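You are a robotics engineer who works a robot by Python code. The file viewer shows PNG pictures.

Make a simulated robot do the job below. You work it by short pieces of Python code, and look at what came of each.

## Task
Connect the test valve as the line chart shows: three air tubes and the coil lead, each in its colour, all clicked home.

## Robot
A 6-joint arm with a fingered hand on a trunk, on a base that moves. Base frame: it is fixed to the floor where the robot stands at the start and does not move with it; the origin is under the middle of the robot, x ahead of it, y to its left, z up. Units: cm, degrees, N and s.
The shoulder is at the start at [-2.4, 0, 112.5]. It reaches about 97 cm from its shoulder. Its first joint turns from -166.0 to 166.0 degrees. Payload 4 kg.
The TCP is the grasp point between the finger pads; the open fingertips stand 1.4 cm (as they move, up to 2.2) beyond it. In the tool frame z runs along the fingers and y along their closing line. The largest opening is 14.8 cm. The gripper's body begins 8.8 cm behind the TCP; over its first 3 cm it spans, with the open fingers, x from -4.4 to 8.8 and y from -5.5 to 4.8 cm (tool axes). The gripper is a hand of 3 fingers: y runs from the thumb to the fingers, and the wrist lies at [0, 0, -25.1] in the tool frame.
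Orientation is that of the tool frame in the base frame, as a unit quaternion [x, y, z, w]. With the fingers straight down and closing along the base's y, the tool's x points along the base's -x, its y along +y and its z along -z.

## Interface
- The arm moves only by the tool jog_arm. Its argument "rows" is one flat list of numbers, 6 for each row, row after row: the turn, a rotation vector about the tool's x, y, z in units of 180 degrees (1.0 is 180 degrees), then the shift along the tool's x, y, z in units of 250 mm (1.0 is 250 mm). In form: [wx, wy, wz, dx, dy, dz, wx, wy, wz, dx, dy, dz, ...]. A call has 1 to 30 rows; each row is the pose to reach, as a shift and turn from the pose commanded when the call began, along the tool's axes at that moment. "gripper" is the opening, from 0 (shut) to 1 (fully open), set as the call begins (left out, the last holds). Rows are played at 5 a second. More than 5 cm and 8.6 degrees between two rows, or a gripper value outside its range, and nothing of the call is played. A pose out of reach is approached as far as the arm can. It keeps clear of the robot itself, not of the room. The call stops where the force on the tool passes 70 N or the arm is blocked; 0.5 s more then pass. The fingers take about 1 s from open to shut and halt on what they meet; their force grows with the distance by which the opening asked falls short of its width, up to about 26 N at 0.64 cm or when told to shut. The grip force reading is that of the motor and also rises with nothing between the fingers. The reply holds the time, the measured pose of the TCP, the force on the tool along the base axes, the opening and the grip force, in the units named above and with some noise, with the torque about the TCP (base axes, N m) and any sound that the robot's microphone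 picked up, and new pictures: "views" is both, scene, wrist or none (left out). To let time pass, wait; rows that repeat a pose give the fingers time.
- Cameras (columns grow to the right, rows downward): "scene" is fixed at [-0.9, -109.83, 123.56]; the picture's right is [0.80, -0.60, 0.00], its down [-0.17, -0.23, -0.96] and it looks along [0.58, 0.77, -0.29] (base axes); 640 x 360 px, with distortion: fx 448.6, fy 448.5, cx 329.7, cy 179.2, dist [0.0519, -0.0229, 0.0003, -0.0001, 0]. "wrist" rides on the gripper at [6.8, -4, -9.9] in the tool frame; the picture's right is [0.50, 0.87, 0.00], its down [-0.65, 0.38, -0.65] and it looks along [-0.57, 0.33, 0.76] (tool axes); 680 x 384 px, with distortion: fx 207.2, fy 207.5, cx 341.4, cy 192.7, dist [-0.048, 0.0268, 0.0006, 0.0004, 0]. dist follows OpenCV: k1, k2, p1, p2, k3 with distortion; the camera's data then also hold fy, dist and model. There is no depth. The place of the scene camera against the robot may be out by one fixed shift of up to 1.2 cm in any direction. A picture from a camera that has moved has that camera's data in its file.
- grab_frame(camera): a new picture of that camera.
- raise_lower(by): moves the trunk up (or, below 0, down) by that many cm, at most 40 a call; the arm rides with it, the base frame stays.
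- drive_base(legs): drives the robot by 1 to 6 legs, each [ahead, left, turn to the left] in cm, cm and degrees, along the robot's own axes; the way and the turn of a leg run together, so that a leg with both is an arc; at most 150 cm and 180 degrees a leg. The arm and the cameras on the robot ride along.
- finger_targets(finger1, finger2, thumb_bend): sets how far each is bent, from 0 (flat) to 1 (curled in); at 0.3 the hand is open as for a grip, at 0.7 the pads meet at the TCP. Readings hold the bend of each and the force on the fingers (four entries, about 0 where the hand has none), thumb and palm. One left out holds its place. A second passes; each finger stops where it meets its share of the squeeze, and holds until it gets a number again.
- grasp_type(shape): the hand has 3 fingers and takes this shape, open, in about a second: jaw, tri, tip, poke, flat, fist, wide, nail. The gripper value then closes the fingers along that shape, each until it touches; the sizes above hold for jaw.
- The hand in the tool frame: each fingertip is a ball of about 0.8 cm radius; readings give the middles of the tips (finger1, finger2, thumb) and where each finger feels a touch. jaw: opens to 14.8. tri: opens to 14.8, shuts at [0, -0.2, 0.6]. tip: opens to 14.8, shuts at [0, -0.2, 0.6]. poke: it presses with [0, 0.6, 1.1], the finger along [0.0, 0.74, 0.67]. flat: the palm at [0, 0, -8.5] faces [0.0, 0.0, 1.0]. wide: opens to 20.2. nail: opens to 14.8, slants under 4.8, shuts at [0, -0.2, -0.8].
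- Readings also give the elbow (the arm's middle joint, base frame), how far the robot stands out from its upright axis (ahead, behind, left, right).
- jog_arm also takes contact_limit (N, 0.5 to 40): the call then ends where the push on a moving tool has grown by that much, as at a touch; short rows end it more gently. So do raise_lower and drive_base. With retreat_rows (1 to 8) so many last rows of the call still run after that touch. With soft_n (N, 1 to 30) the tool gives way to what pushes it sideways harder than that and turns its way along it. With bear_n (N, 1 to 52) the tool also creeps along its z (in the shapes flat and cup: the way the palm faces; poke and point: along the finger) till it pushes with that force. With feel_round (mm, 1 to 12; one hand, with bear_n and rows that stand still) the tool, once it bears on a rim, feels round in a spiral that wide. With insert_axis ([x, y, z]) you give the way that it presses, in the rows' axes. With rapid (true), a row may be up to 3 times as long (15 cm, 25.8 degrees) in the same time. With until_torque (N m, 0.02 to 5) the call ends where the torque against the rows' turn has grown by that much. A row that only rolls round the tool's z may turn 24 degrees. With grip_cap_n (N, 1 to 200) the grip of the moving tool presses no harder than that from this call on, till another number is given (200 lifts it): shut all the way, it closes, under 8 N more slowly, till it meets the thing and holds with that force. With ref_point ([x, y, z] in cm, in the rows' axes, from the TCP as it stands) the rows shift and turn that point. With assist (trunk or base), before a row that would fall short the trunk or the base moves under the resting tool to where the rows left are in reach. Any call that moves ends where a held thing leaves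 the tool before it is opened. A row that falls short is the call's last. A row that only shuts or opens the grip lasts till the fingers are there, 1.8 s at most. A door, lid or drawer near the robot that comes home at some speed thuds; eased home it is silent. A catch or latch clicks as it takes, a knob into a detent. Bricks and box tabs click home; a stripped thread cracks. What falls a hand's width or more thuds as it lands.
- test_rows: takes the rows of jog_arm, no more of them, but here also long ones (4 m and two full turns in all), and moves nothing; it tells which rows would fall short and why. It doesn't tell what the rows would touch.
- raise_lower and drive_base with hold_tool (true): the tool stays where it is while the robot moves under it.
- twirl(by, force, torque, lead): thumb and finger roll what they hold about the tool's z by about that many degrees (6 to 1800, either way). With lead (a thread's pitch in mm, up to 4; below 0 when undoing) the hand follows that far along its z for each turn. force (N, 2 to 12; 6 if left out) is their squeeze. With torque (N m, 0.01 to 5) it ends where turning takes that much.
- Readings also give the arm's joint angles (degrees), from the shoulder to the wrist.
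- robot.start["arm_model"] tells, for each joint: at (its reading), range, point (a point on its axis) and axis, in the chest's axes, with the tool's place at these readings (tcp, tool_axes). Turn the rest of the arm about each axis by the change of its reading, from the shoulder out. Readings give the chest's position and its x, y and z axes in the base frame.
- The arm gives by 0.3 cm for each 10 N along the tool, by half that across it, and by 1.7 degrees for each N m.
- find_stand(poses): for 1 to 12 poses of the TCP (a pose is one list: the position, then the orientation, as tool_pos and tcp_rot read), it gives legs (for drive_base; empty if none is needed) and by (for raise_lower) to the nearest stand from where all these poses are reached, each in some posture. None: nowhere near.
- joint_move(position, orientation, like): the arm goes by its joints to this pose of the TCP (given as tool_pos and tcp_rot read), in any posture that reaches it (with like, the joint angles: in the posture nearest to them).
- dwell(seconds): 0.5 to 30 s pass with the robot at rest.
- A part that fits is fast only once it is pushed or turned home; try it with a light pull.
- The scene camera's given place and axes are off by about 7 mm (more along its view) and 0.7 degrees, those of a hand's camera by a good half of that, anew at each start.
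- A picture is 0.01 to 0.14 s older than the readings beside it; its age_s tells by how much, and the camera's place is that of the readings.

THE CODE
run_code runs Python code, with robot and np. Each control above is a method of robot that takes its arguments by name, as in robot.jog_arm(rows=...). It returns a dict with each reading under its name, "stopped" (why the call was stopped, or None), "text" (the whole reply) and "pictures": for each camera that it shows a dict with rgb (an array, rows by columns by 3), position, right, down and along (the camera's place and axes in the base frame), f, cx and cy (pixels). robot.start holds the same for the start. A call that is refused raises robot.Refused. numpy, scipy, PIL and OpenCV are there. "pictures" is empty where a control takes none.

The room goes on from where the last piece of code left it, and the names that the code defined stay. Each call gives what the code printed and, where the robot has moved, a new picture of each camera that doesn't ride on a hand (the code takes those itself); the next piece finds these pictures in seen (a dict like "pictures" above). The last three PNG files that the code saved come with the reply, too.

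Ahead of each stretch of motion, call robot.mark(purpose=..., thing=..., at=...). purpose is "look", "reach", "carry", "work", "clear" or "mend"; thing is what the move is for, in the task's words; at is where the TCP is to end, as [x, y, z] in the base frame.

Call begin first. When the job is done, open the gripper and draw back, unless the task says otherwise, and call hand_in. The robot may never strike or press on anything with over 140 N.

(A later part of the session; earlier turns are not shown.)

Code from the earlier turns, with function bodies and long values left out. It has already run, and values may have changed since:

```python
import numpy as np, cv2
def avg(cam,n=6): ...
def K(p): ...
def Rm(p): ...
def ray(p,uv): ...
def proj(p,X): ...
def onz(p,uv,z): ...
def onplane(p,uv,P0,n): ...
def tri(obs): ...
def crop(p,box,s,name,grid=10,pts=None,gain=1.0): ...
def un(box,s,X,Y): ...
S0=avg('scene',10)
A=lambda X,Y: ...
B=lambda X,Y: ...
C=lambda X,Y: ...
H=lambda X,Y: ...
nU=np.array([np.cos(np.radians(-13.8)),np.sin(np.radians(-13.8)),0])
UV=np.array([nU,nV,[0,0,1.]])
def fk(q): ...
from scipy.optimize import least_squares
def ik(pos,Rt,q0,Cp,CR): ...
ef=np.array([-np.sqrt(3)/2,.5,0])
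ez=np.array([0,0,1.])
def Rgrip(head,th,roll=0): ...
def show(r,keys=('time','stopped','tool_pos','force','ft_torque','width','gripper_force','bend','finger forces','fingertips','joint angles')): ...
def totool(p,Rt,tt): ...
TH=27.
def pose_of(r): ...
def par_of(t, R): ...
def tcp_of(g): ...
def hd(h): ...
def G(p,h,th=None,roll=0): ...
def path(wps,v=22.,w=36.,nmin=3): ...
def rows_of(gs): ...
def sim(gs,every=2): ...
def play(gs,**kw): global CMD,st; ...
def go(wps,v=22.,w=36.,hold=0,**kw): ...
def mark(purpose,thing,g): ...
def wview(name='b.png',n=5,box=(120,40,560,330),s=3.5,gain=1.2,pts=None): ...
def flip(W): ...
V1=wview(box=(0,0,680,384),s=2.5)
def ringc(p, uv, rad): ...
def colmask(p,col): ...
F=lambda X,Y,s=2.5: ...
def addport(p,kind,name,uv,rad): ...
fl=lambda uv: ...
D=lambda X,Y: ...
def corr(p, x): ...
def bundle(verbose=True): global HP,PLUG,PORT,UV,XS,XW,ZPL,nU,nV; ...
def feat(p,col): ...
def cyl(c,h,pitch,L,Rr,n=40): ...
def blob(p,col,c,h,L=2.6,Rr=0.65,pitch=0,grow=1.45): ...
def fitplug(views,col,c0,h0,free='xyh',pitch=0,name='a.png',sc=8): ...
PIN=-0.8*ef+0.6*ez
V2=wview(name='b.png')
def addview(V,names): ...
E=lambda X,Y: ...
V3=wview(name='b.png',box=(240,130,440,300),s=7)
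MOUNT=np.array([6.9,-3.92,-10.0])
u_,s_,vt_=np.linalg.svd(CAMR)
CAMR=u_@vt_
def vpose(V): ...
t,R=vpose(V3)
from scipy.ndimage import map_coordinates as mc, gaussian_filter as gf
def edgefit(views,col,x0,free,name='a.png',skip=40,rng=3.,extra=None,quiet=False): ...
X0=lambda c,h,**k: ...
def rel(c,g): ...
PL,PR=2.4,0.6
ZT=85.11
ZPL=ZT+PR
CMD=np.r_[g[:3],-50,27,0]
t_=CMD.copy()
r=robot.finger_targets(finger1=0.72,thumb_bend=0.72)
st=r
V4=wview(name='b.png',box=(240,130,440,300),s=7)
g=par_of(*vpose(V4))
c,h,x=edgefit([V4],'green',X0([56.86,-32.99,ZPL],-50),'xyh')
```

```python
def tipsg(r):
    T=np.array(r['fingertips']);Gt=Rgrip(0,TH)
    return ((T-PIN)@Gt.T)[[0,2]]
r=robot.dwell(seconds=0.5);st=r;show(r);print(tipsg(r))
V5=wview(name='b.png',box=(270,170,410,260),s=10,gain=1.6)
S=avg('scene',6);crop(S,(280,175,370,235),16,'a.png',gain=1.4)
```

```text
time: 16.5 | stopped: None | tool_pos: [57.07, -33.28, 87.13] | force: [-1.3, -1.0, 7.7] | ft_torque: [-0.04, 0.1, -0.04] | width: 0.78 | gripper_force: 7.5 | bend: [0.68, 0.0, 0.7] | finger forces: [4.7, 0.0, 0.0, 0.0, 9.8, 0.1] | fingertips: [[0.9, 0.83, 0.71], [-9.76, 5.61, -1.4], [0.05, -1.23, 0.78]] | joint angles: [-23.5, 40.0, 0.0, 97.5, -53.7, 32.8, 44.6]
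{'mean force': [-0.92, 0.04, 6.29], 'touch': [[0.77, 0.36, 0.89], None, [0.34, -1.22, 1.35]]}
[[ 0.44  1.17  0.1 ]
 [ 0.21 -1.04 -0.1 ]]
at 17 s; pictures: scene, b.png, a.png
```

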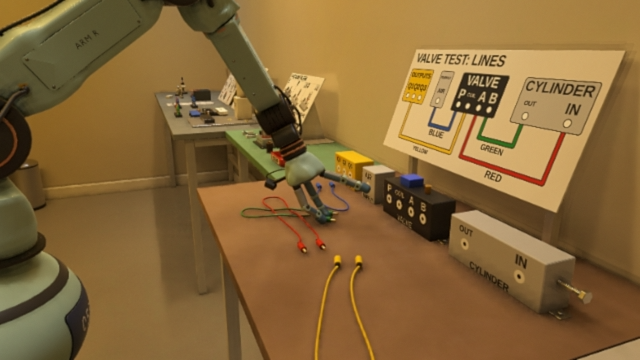

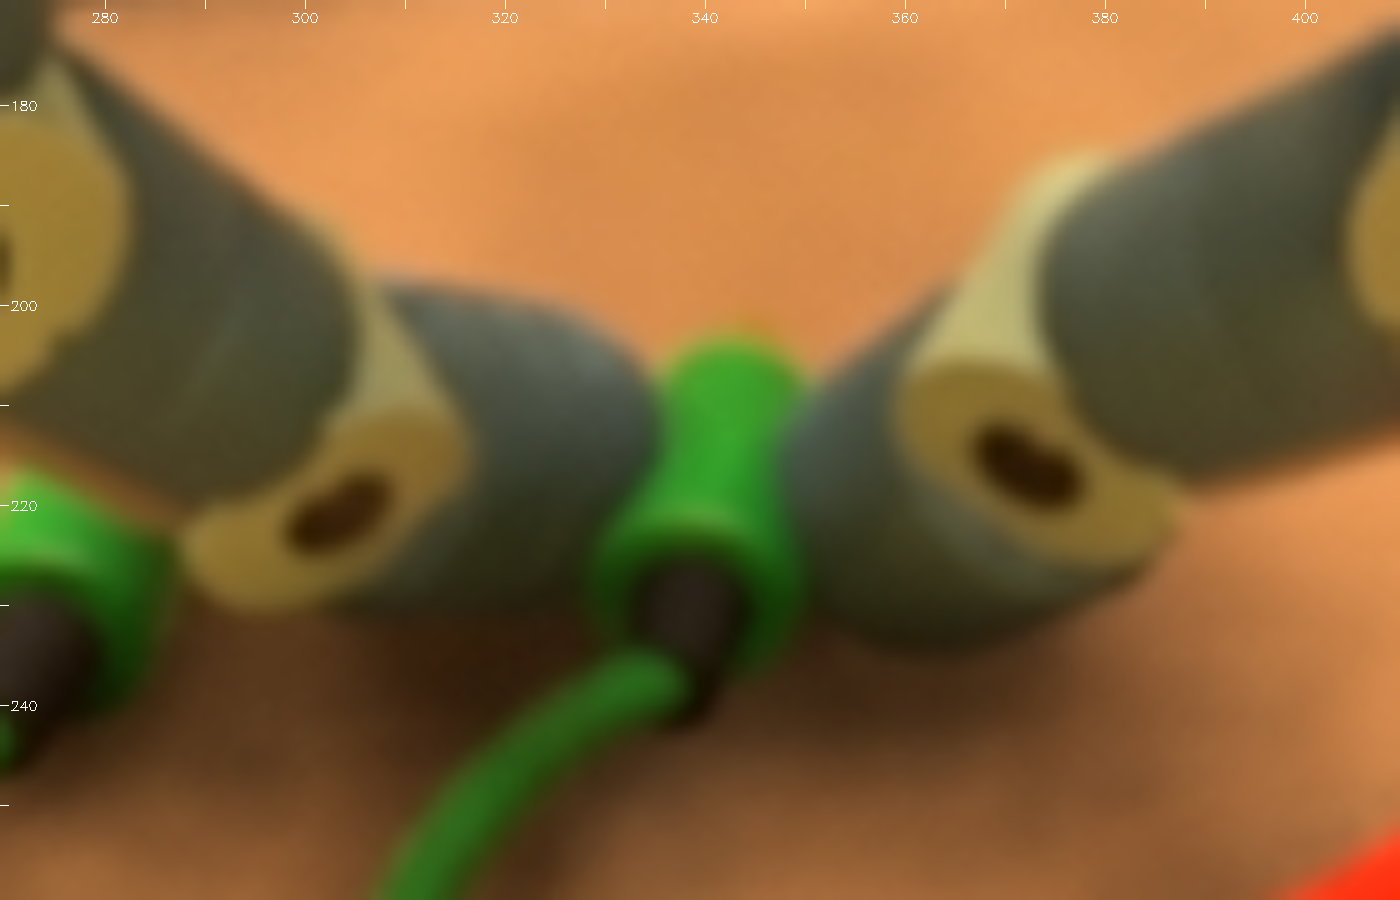

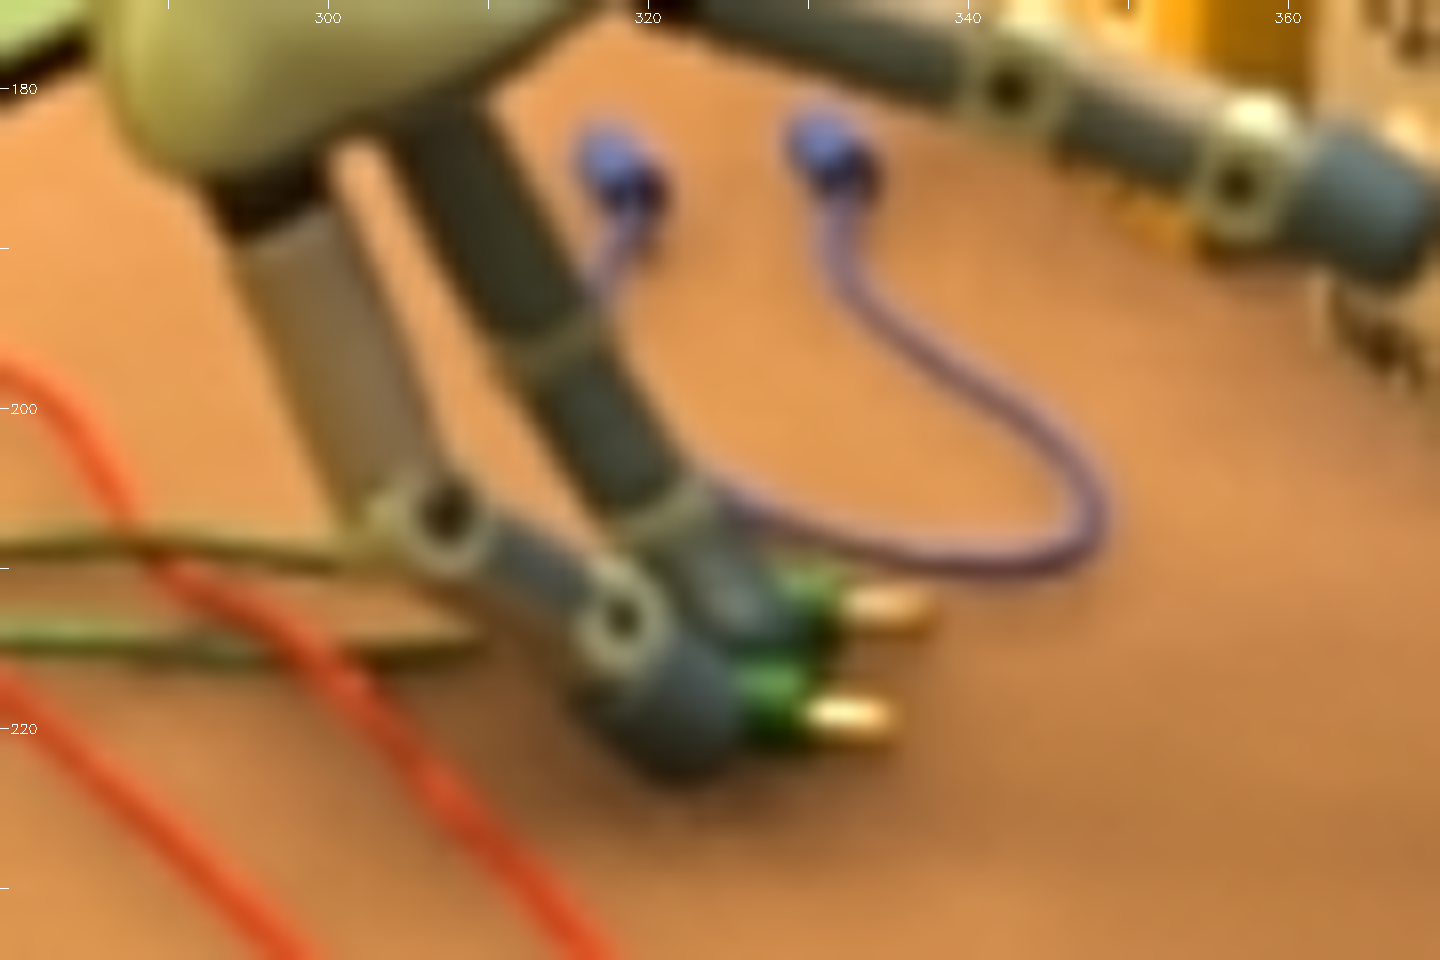

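```python
t_=CMD.copy();t_[2]+=3.5
mark('carry','green air tube',t_)
r=go([t_],v=4);print(tipsg(r),r.get('touch'),r['bend'],r['gripper_force'])
V6=wview(name='b.png',box=(270,150,410,270),s=9,gain=1.6)
S=avg('scene',6);crop(S,(280,165,370,235),14,'a.png',gain=1.4)
```

```text
cmd [ 56.75 -32.82  89.63 -50.    27.     0.  ] meas [ 56.79 -32.96  89.5  -49.83  26.78  -0.02]
time: 18.4 | stopped: None | force: [-0.3, 0.2, 0.0] | ft_torque: [0.01, -0.02, -0.05] | finger forces: [0.0, 0.1, 0.0, 0.1, 0.0, 0.1] | fingertips: [[0.77, 0.21, 0.57], [-9.76, 5.61, -1.4], [-0.03, -0.56, 0.83]] | joint angles: [-23.7, 36.3, 0.0, 97.6, -49.6, 35.0, 39.8]
{"joints allow a turn about the tool's z of": [130.0, -210.0]}
[[ 0.2   0.57  0.13]
 [ 0.59 -0.5   0.04]] None [0.7, 0.0, 0.7] 0.0
at 18 s; pictures: scene, b.png, a.png
```

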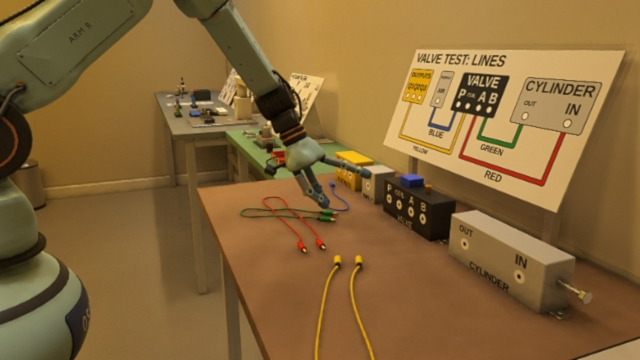

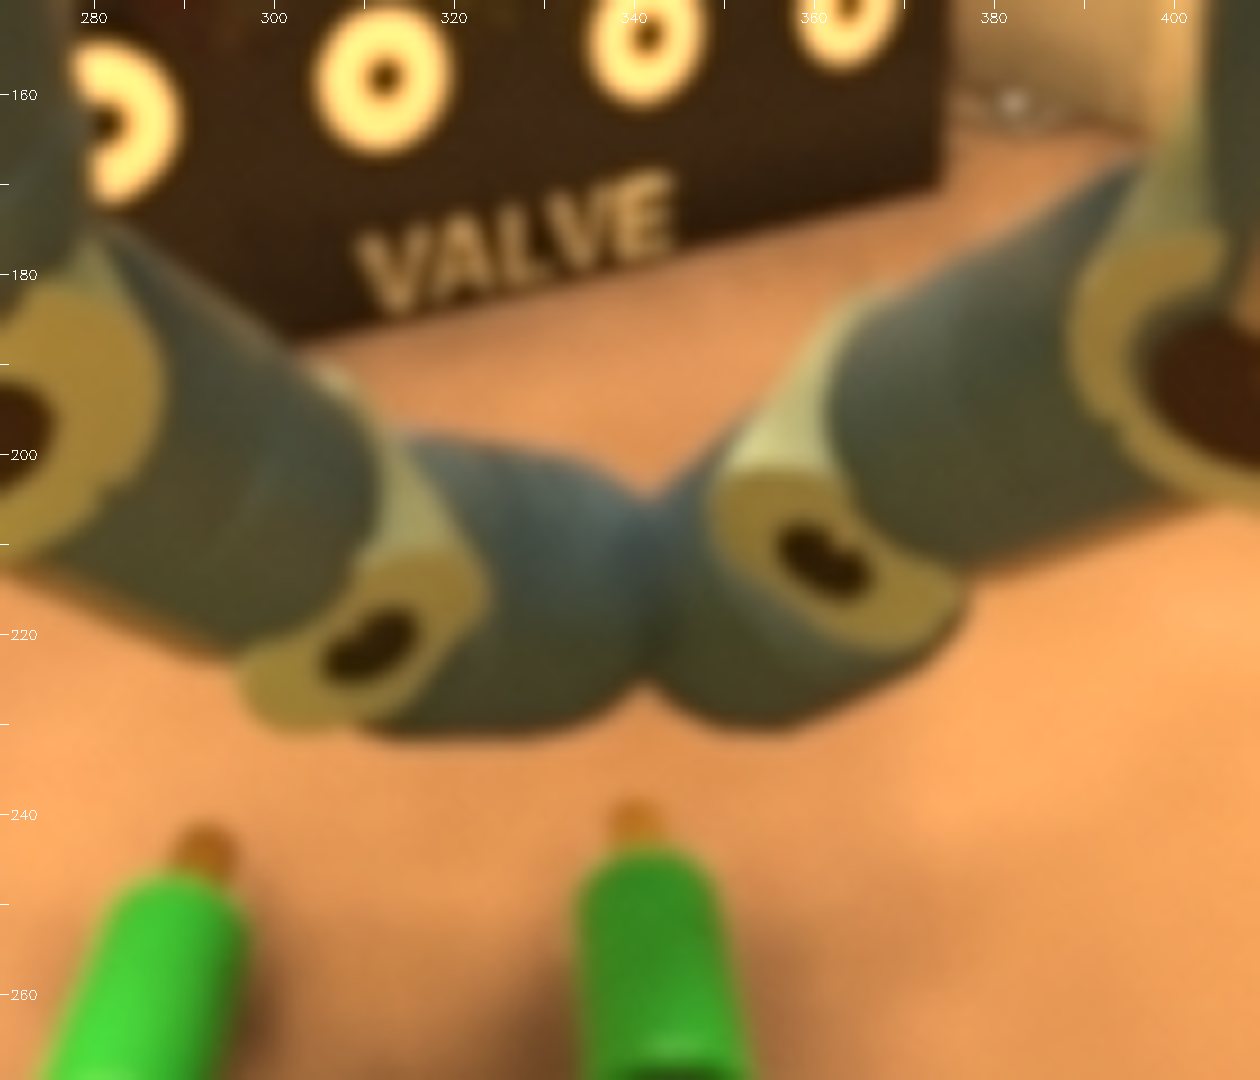

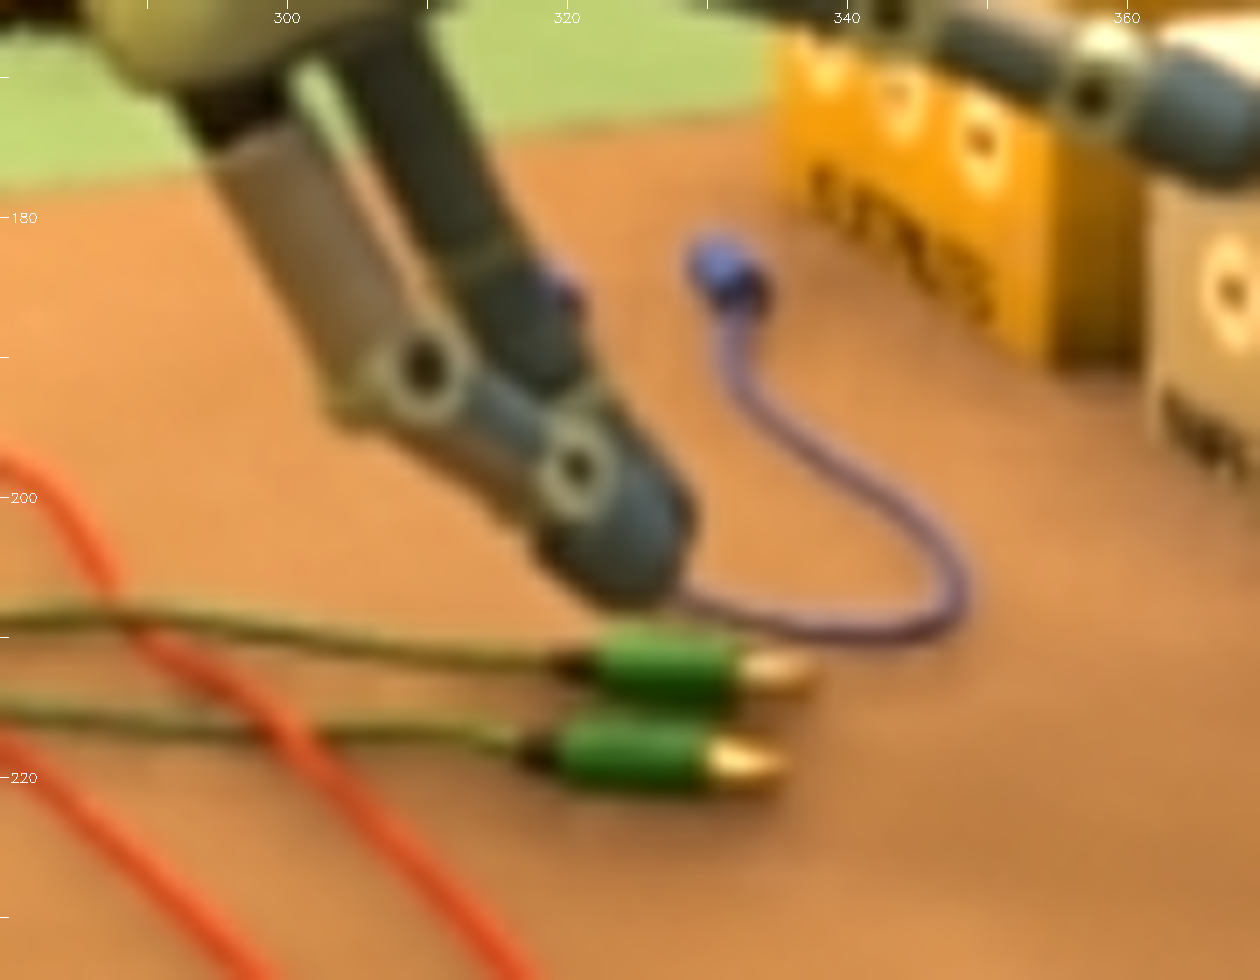

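```python
robot.mark(purpose='mend',thing='green air tube',at=[round(x,1) for x in st['tool_pos']])
r=robot.grasp_type(shape='nail');show(r)
r=robot.jog_arm(rows=[0,0,0,0,0,0],gripper=2.8/14.8);st=r;print(r['text'])
V7=wview(name='b.png',box=(190,90,490,290),s=5,gain=1.6)
S=avg('scene',6);crop(S,(270,155,360,225),14,'a.png',gain=1.5)
```

```text
time: 19.3 | stopped: None | tool_pos: [57.07, -33.31, 90.39] | force: [-0.5, 0.8, -0.1] | ft_torque: [-0.02, 0.02, -0.02] | width: 14.16 | gripper_force: 0.0 | bend: [0.31, 0.29, 0.32] | finger forces: [0.1, 0.0, 0.0, 0.0, 0.0, 0.1] | fingertips: [[6.88, 4.05, 0.72], [-7.28, 4.05, 0.45], [-0.01, -8.06, 0.63]] | joint angles: [-23.7, 36.4, 0.0, 97.6, -49.6, 35.0, 39.8]
time: 21.9
tool_pos: [57.07, -33.31, 90.38]
tcp_rot: [0.624, 0.746, -0.04, 0.228]
force: [-0.1, 0.5, 0.2]
mean force: [0.02, 0.2, -0.07]
ft_torque: [0.01, 0.05, 0.03]
width: 2.86
gripper_force: 0.0
shape: nail
bend: [0.67, 0.67, 0.56]
finger forces: [0.0, 0.0, 0.1, 0.1, 0.1, 0.1]
fingertips: [[1.92, 1.18, -0.8], [-1.87, 1.09, -0.86], [-0.01, -2.15, -0.76]]
joint angles: [-23.7, 36.4, 0.0, 97.6, -49.6, 35.0, 39.8]
elbow: [25.92, -29.98, 137.04]
joints allow a turn about the tool's z of: [130.0, -210.0]
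trunk travel left (down, up): [-27.5, 4.2]
robot x, y, heading: [-0.03, -34.2, -13.6]
stands out: [59.9, 27.8, 35.7, 26.0]
chest position: [-5.48, -32.94, 112.96]
chest axes: [[0.9632, -0.2338, -0.1322], [0.2359, 0.9718, 0.0], [0.1285, -0.0312, 0.9912]]
at 22 s; pictures: scene, b.png, a.png
```

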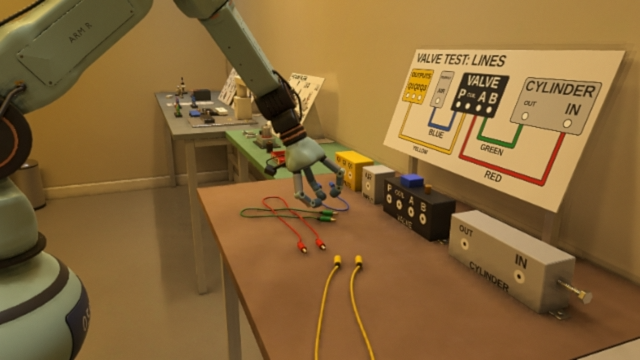

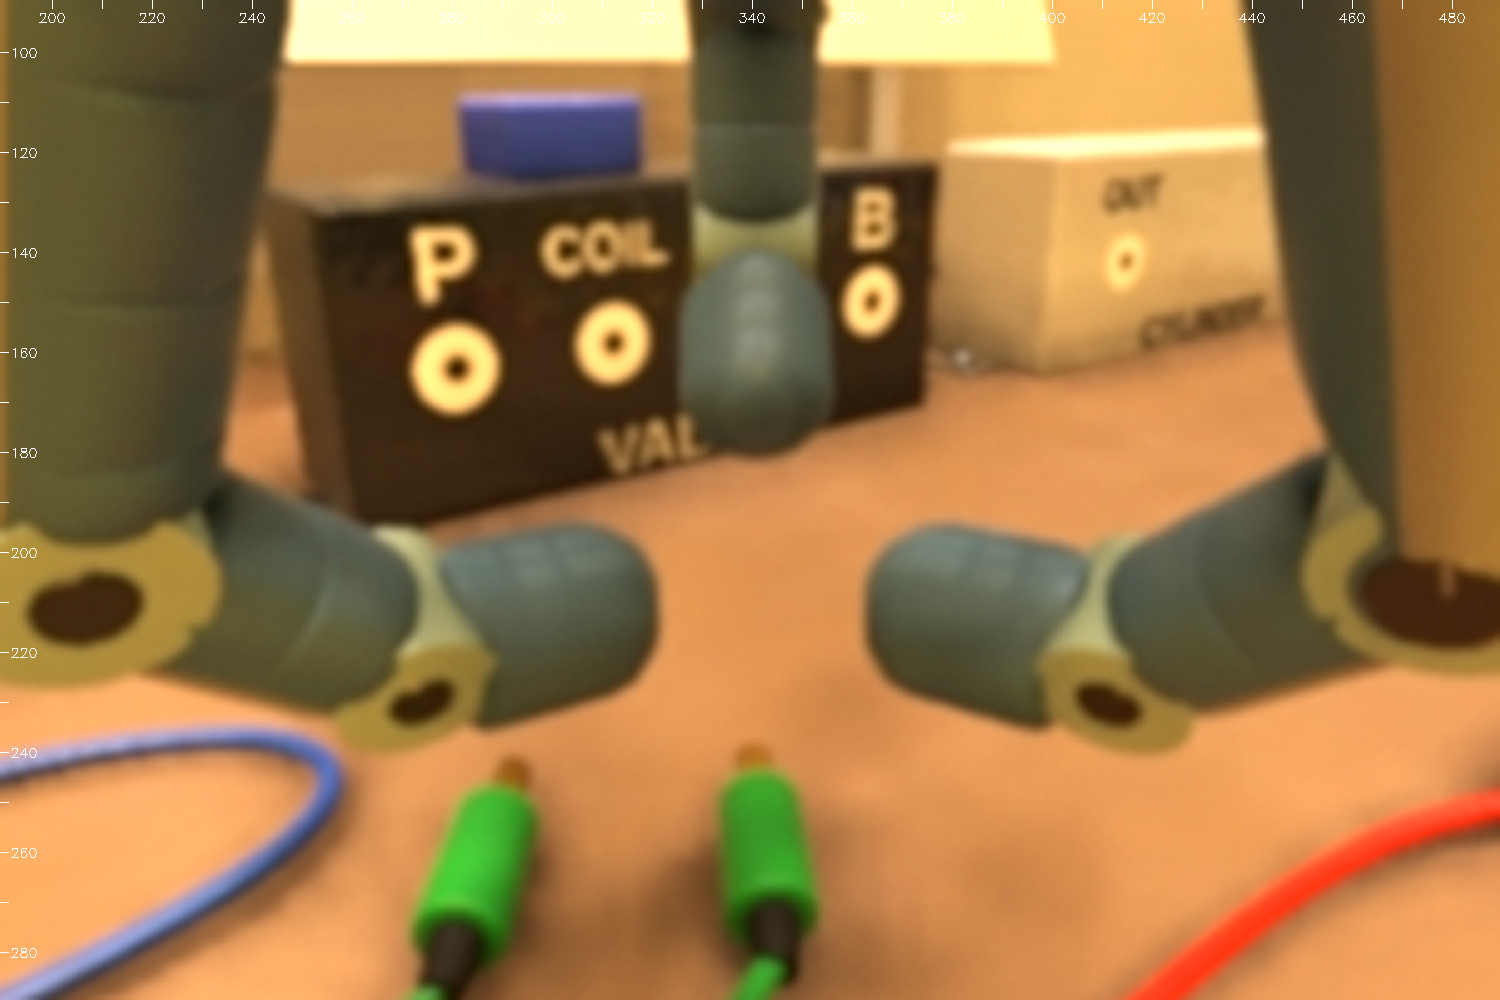

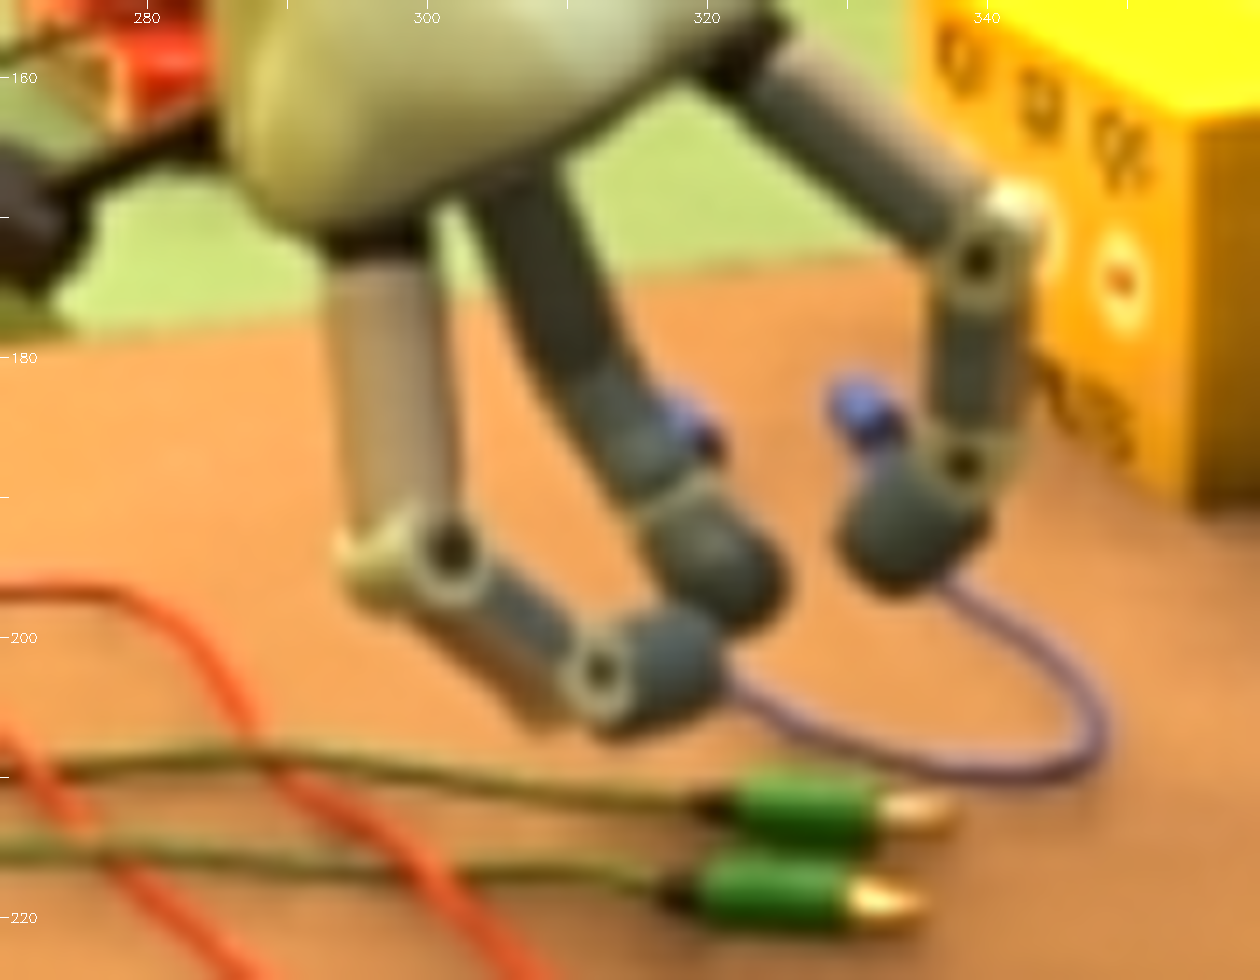

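```python
c,h,x=edgefit([V7],'green',X0([57.2,-33.2,ZPL],-47),'xyh');gc=(c,h)
q=corr(V7,XW);c2=onz(q,[289.5,262],ZPL);c2,h2,_=edgefit([V7],'green',X0(c2,-50),'xyh',name=None)
print('neighbour rel',rel(c2,np.r_[c,h]))
t,R=vpose(V7);Wt=totool(q,R,t)
e=np.array([np.cos(np.radians(30)),np.sin(np.radians(30)),0]);nn=np.cross(e,[0,0,1])
for k,uv in {'pip':un((190,90),5,84,607),'dip':un((190,90),5,421,702)}.items():
    X=onplane(Wt,uv,nn*0.85,nn);print(k,round(X@e,2),round(X[2],2))
# table height at the valve's foot
q3=corr(V3,XW)
for uv in [un((240,130),7,200,296),un((240,130),7,940,160)]: print(onplane(q3,uv,PORT['P'],nU))
# coil and button on the valve
qs=corr(S0,XS);q1=corr(V1,XW)
for k,a,b in [('button top',A(1387,320),un((260,130),7,528,130)),('coil top fl',A(1195,257),un((260,130),7,236,178)),('coil top fr',A(1255,283),un((260,130),7,391,157))]:
    X,e_=tri([(qs,a),(q1,b)]);print(k,UV@X,e_)
```

```text
green {'p': 0.0, 'L': 2.4, 'R': 0.6, 'x': 57.04, 'y': -33.15, 'z': 85.71, 'h': -46.52} rms 0.26 51
green {'p': 0.0, 'L': 2.4, 'R': 0.6, 'x': 59.89, 'y': -30.27, 'z': 85.71, 'h': -49.59} rms 0.28 51
neighbour rel [-0.13  4.05  0.  ]
pip 6.04 -4.47
dip 4.29 -1.65
[ 72.03 -37.31  85.23]
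[ 67.53 -54.68  85.31]
button top [ 82.04 -30.66  95.27] [0.039848186524925375, 0.03984818652494155]
coil top fl [ 80.27 -22.38  95.29] [0.08426061969602038, 0.08426061969603496]
coil top fr [ 80.24 -26.04  95.39] [0.05436321989191445, 0.0543632198919048]
at 22 s; pictures: a.png
```

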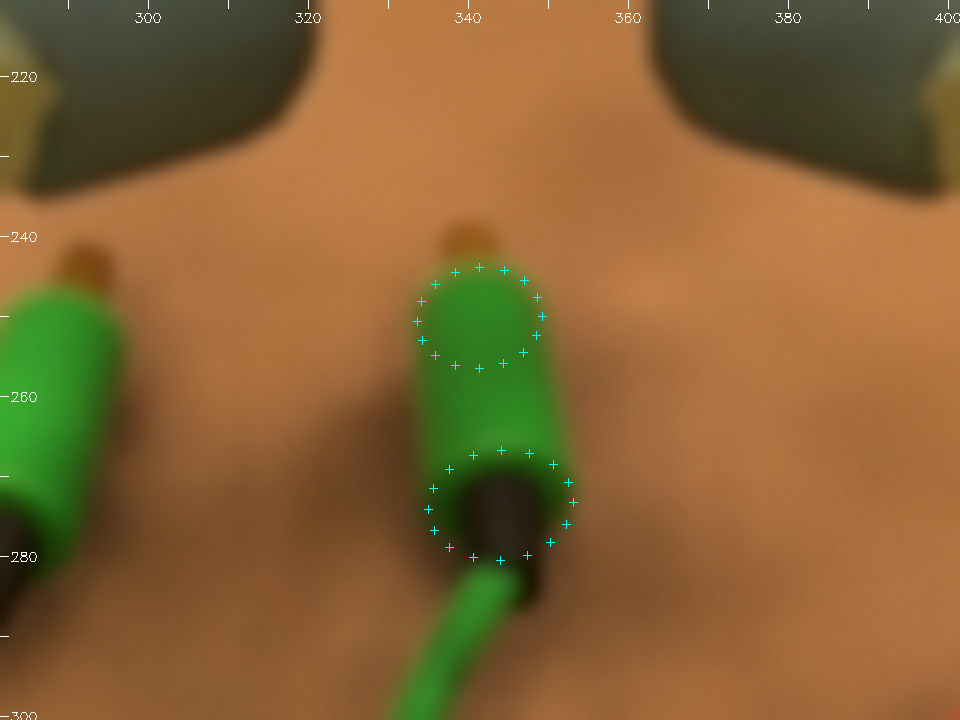

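```python
ZT=85.2;ZPL=85.76
c,h,x=edgefit([V7],'green',X0([57.04,-33.15,ZPL],-47),'xyh',name=None)
old=tcp_of(CMD);PIN=-0.7*ef-0.8*ez;TH=32.;CMD=par_of(*old);print(CMD)
tgt=G(c-0.2*hd(h)-0.08*hd(h+90),h);tgt[2]=85.7
mark('mend','green air tube',tgt)
up=tgt.copy();up[2]=87.9
r=go([up],v=6,w=20,gripper=2.4/14.8)
V8=wview(name='a.png',box=(240,130,440,300),s=5)
c,h,x=edgefit([V8],'green',X0(c,h),'xyh',name=None);print(rel(c,par_of(*vpose(V8))))
r=go([tgt],v=2.2,contact_limit=3);print(r.get('touch'))
V9=wview(name='b.png',box=(240,130,440,300),s=6,gain=1.5)
g=par_of(*vpose(V9));print(g,rel(c,g))
```

```text
green {'p': 0.0, 'L': 2.4, 'R': 0.6, 'x': 57.01, 'y': -33.1, 'z': 85.76, 'h': -46.52} rms 0.26 51
[ 56.39 -32.41  90.92 -50.    27.     0.  ]
cmd [ 56.81 -33.01  87.9  -46.52  32.     0.  ] meas [ 56.88 -33.22  87.68 -46.56  31.88   0.31]
time: 23.4 | stopped: None | force: [0.1, -1.2, 0.1] | ft_torque: [-0.01, 0.03, 0.04] | finger forces: [0.0, 0.0, 0.0, 0.0, 0.1, 0.0] | fingertips: [[1.73, 1.04, -0.93], [-1.71, 1.09, -0.85], [-0.09, -1.98, -0.79]] | joint angles: [-24.0, 39.6, 0.0, 100.5, -67.4, 31.8, 55.1]
{"joints allow a turn about the tool's z of": [110.0, -220.0]}
green {'p': 0.0, 'L': 2.4, 'R': 0.6, 'x': 56.93, 'y': -33.1, 'z': 85.76, 'h': -46.6} rms 0.3 50
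[ 0.12  0.04 -1.89]
cmd [ 56.81 -33.01  85.7  -46.52  32.     0.  ] meas [ 56.86 -33.16  86.02 -46.52  31.87   0.18]
time: 25.4 | stopped: stopped in row 8: the force on the tool changed by as much as was asked; the commanded pose now lies on the row's line, as far along as the tool got | force: [0.4, 0.5, 0.7] | ft_torque: [0.0, 0.06, 0.01] | finger forces: [0.0, 0.0, 0.1, 0.1, 1.7, 0.1] | fingertips: [[1.73, 1.04, -0.93], [-1.71, 1.09, -0.85], [-0.09, -1.98, -0.79]] | joint angles: [-23.9, 41.5, 0.0, 100.1, -69.6, 31.2, 57.7]
{'touch': [None, None, [0.38, -4.3, -0.69]], "joints allow a turn about the tool's z of": [110.0, -230.0], 'stopped in row 8': "the force on the tool changed by as much as was asked; the commanded pose now lies on the row's line, as far along as the tool got"}
[None, None, [0.38, -4.3, -0.69]]
[ 56.71 -33.1   86.06 -46.75  31.73   0.16] [ 0.15  0.16 -0.3 ]
at 26 s; pictures: scene, a.png, b.png
```

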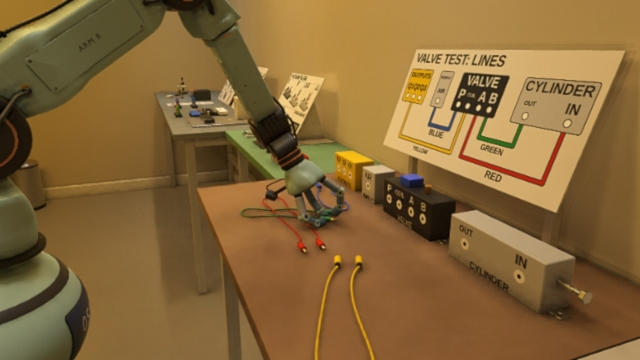

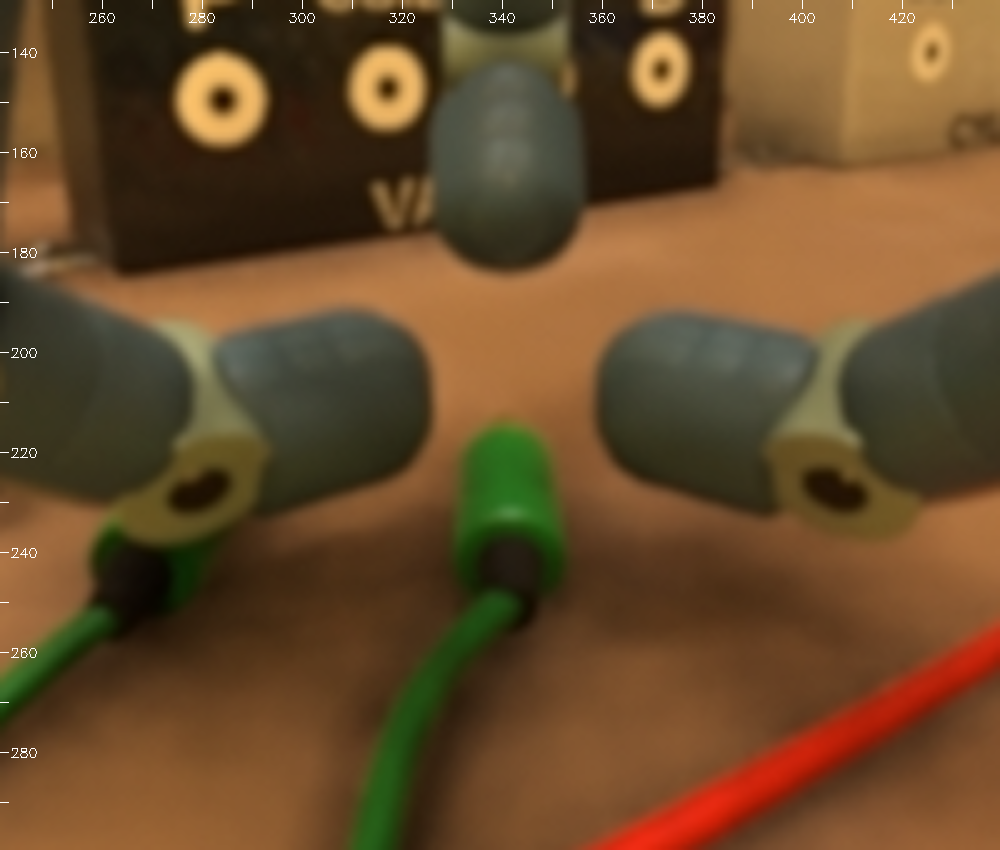

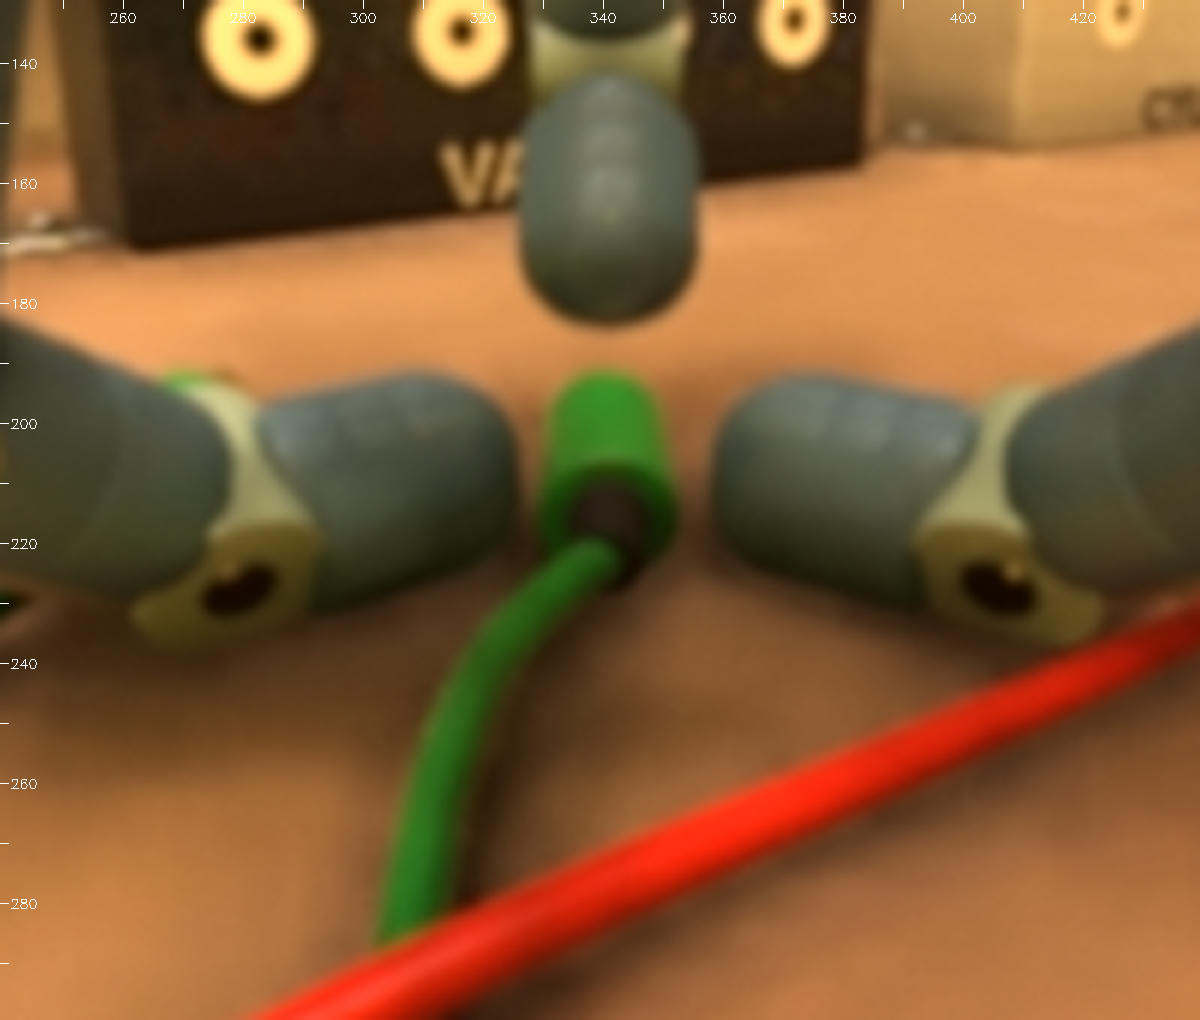

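```python
CMD=np.r_[g[:3],-46.5,32,0]
gs=[CMD+np.r_[0,0,-d,0,0,0] for d in (0.1,0.17,0.22,0.25,0.25)]
r=play(gs,gripper=0.8/14.8,grip_cap_n=10);print(r['text']);print(tipsg(r))
V10=wview(name='b.png',box=(270,140,410,260),s=9,gain=1.7)
S=avg('scene',6);crop(S,(285,175,365,230),16,'a.png',gain=1.5)
print(par_of(*vpose(V10)))
```

```text
cmd [ 56.71 -33.1   85.81 -46.5   32.     0.  ] meas [ 56.62 -32.93  85.98 -46.49  31.85   0.29]
time: 27.2 | stopped: None | force: [1.1, -1.1, 5.4] | ft_torque: [-0.01, 0.07, 0.03] | finger forces: [8.4, 8.9, 0.0, 0.0, 9.8, 0.0] | fingertips: [[1.16, 0.8, -0.85], [-1.08, 0.73, -0.83], [-0.01, -1.3, -0.78]] | joint angles: [-24.0, 41.7, 0.0, 100.2, -70.2, 31.1, 58.4]
{'touch': [[1.11, 0.07, -0.3], [-0.54, 0.47, -0.37], [0.4, -0.85, -0.39]], "joints allow a turn about the tool's z of": [110.0, -230.0]}
time: 27.2
tool_pos: [57.32, -33.67, 85.67]
tcp_rot: [0.596, 0.755, -0.037, 0.272]
force: [1.1, -1.1, 5.4]
ft_torque: [-0.01, 0.07, 0.03]
width: 1.19
gripper_force: 10.0
shape: nail
bend: [0.72, 0.73, 0.6]
finger forces: [8.4, 8.9, 0.0, 0.0, 9.8, 0.0]
fingertips: [[1.16, 0.8, -0.85], [-1.08, 0.73, -0.83], [-0.01, -1.3, -0.78]]
touch: [[1.11, 0.07, -0.3], [-0.54, 0.47, -0.37], [0.4, -0.85, -0.39]]
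joint angles: [-24.0, 41.7, 0.0, 100.2, -70.2, 31.1, 58.4]
elbow: [27.81, -29.26, 134.02]
joints allow a turn about the tool's z of: [110.0, -230.0]
trunk travel left (down, up): [-27.5, 4.2]
robot x, y, heading: [-0.03, -34.2, -13.6]
stands out: [59.6, 27.8, 35.7, 26.0]
chest position: [-5.51, -32.96, 112.96]
chest axes: [[0.9633, -0.2339, -0.132], [0.236, 0.9718, 0.0002], [0.1282, -0.0313, 0.9913]]
[[ 0.05  1.27  0.09]
 [ 0.06 -1.13  0.01]]
[ 56.82 -33.02  85.92 -46.62  31.92   0.11]
at 27 s; pictures: scene, b.png, a.png
```

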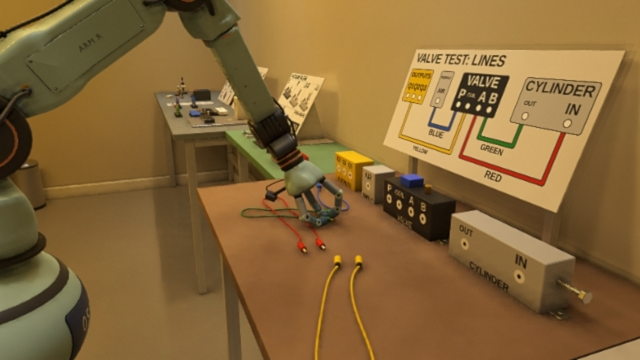

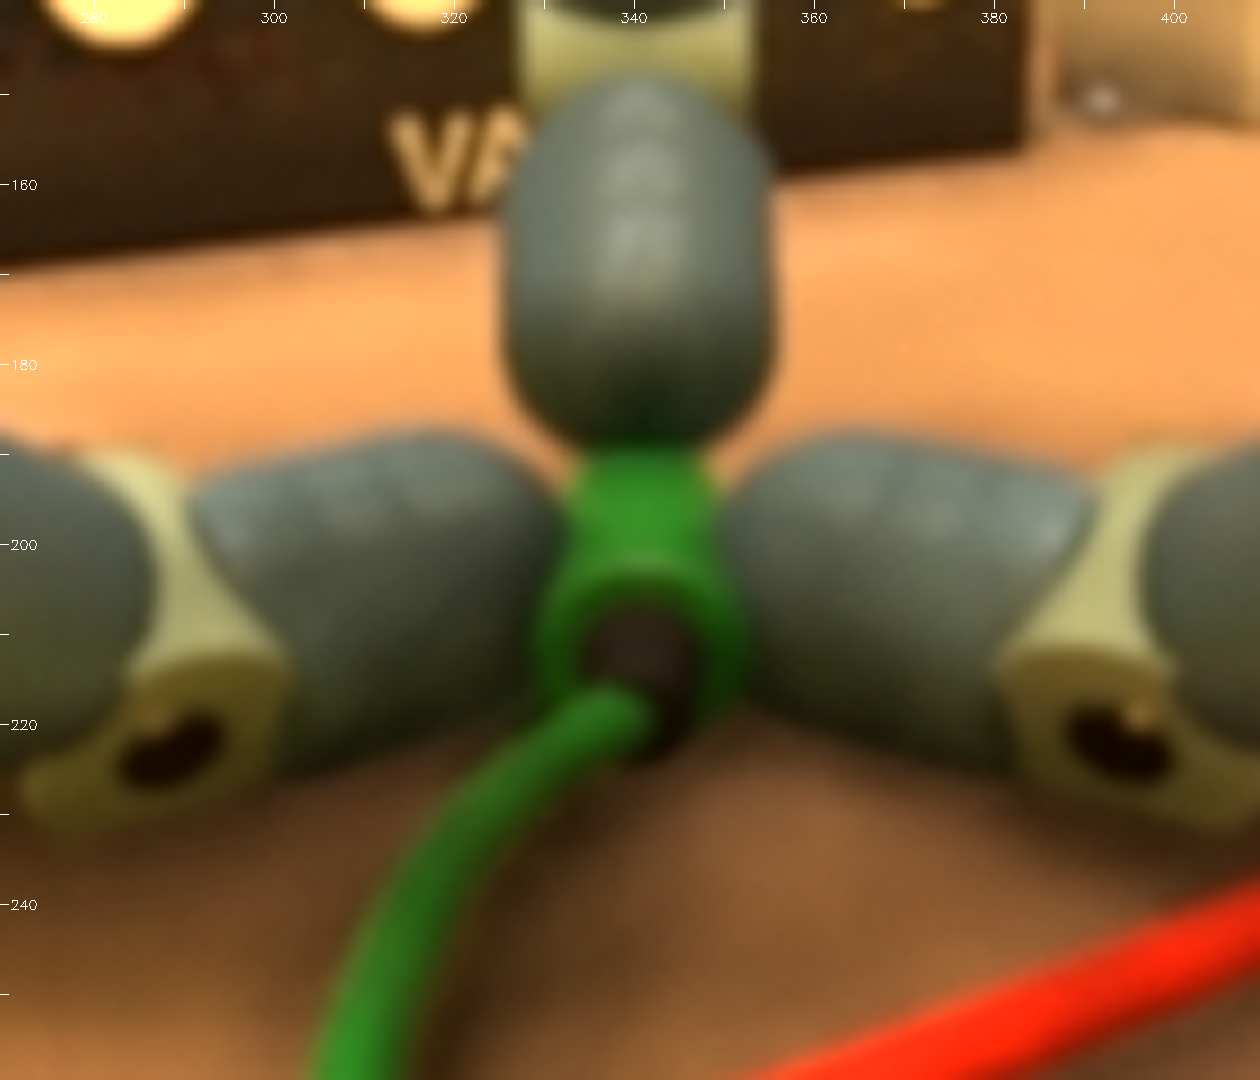

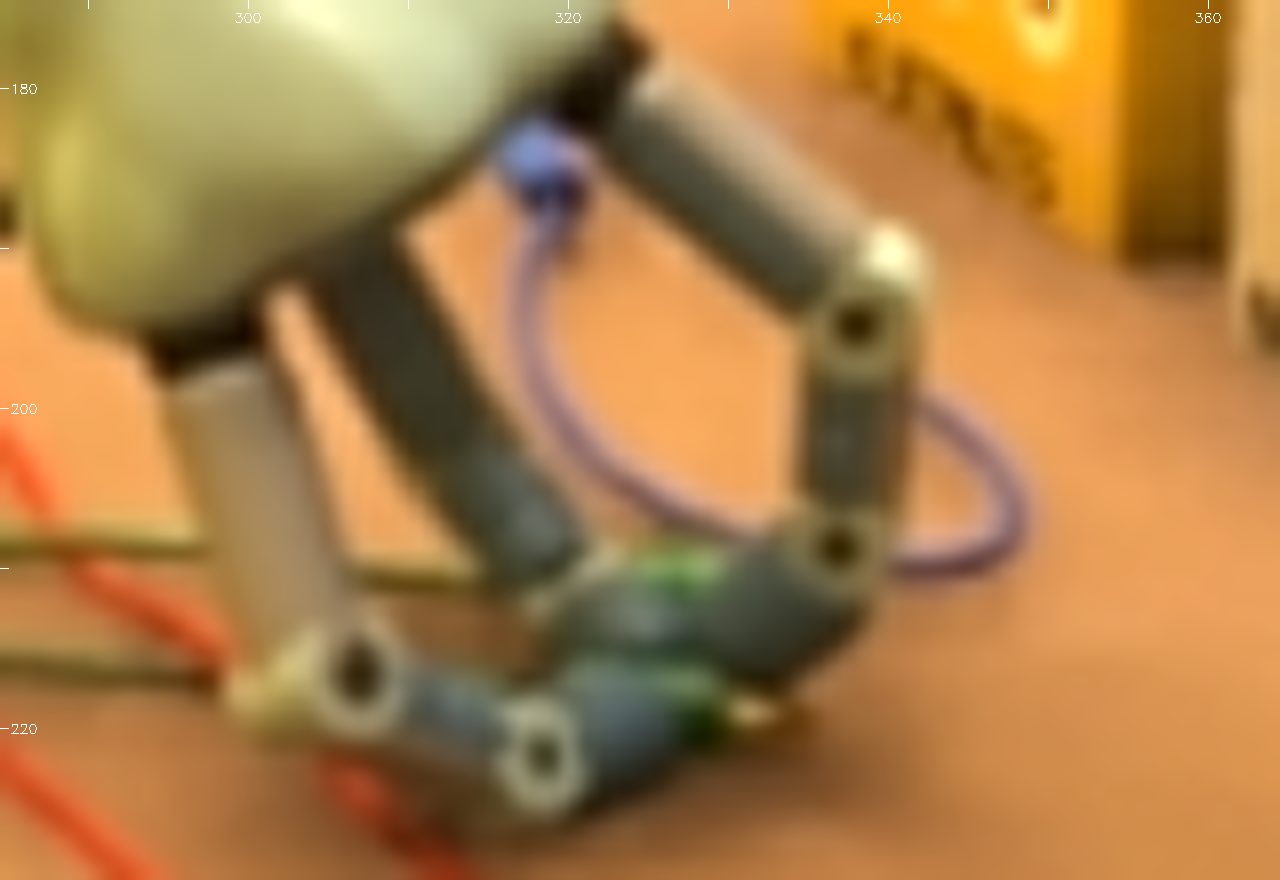

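```python
r=robot.finger_targets(finger2=0.0);st=r;print(r['text']);print(tipsg(r))
V11=wview(name='b.png',box=(270,140,410,260),s=9,gain=1.7)
S=avg('scene',6);crop(S,(285,175,365,230),16,'a.png',gain=1.5)
print(par_of(*vpose(V11)))
```

```text
time: 28.5
tool_pos: [57.28, -33.66, 85.63]
tcp_rot: [0.596, 0.754, -0.04, 0.272]
force: [0.3, -1.4, 4.4]
mean force: [0.06, -1.16, 4.06]
ft_torque: [-0.01, 0.14, 0.05]
width: 0.84
gripper_force: 10.5
shape: fingers
bend: [0.73, 0.6, 0.61]
finger forces: [8.2, 0.0, 0.0, 0.0, 12.3, 0.1]
fingertips: [[1.01, 0.9, -0.84], [-2.65, 1.59, -0.23], [0.06, -1.28, -0.93]]
touch: [[0.8, 0.31, -0.53], -, [0.34, -0.71, -0.56]]
joint angles: [-24.0, 41.7, 0.0, 100.2, -69.9, 31.2, 58.1]
elbow: [27.66, -29.41, 134.49]
trunk travel left (down, up): [-27.5, 4.2]
robot x, y, heading: [-0.03, -34.2, -13.6]
stands out: [60.2, 27.8, 35.7, 26.0]
chest position: [-5.51, -32.95, 112.96]
chest axes: [[0.9633, -0.2338, -0.132], [0.2359, 0.9718, 0.0001], [0.1283, -0.0313, 0.9912]]
[[ 0.21  1.28  0.18]
 [-0.06 -1.08  0.11]]
[ 56.79 -33.01  85.88 -46.59  31.82  -0.02]
at 28 s; pictures: scene, b.png, a.png
```

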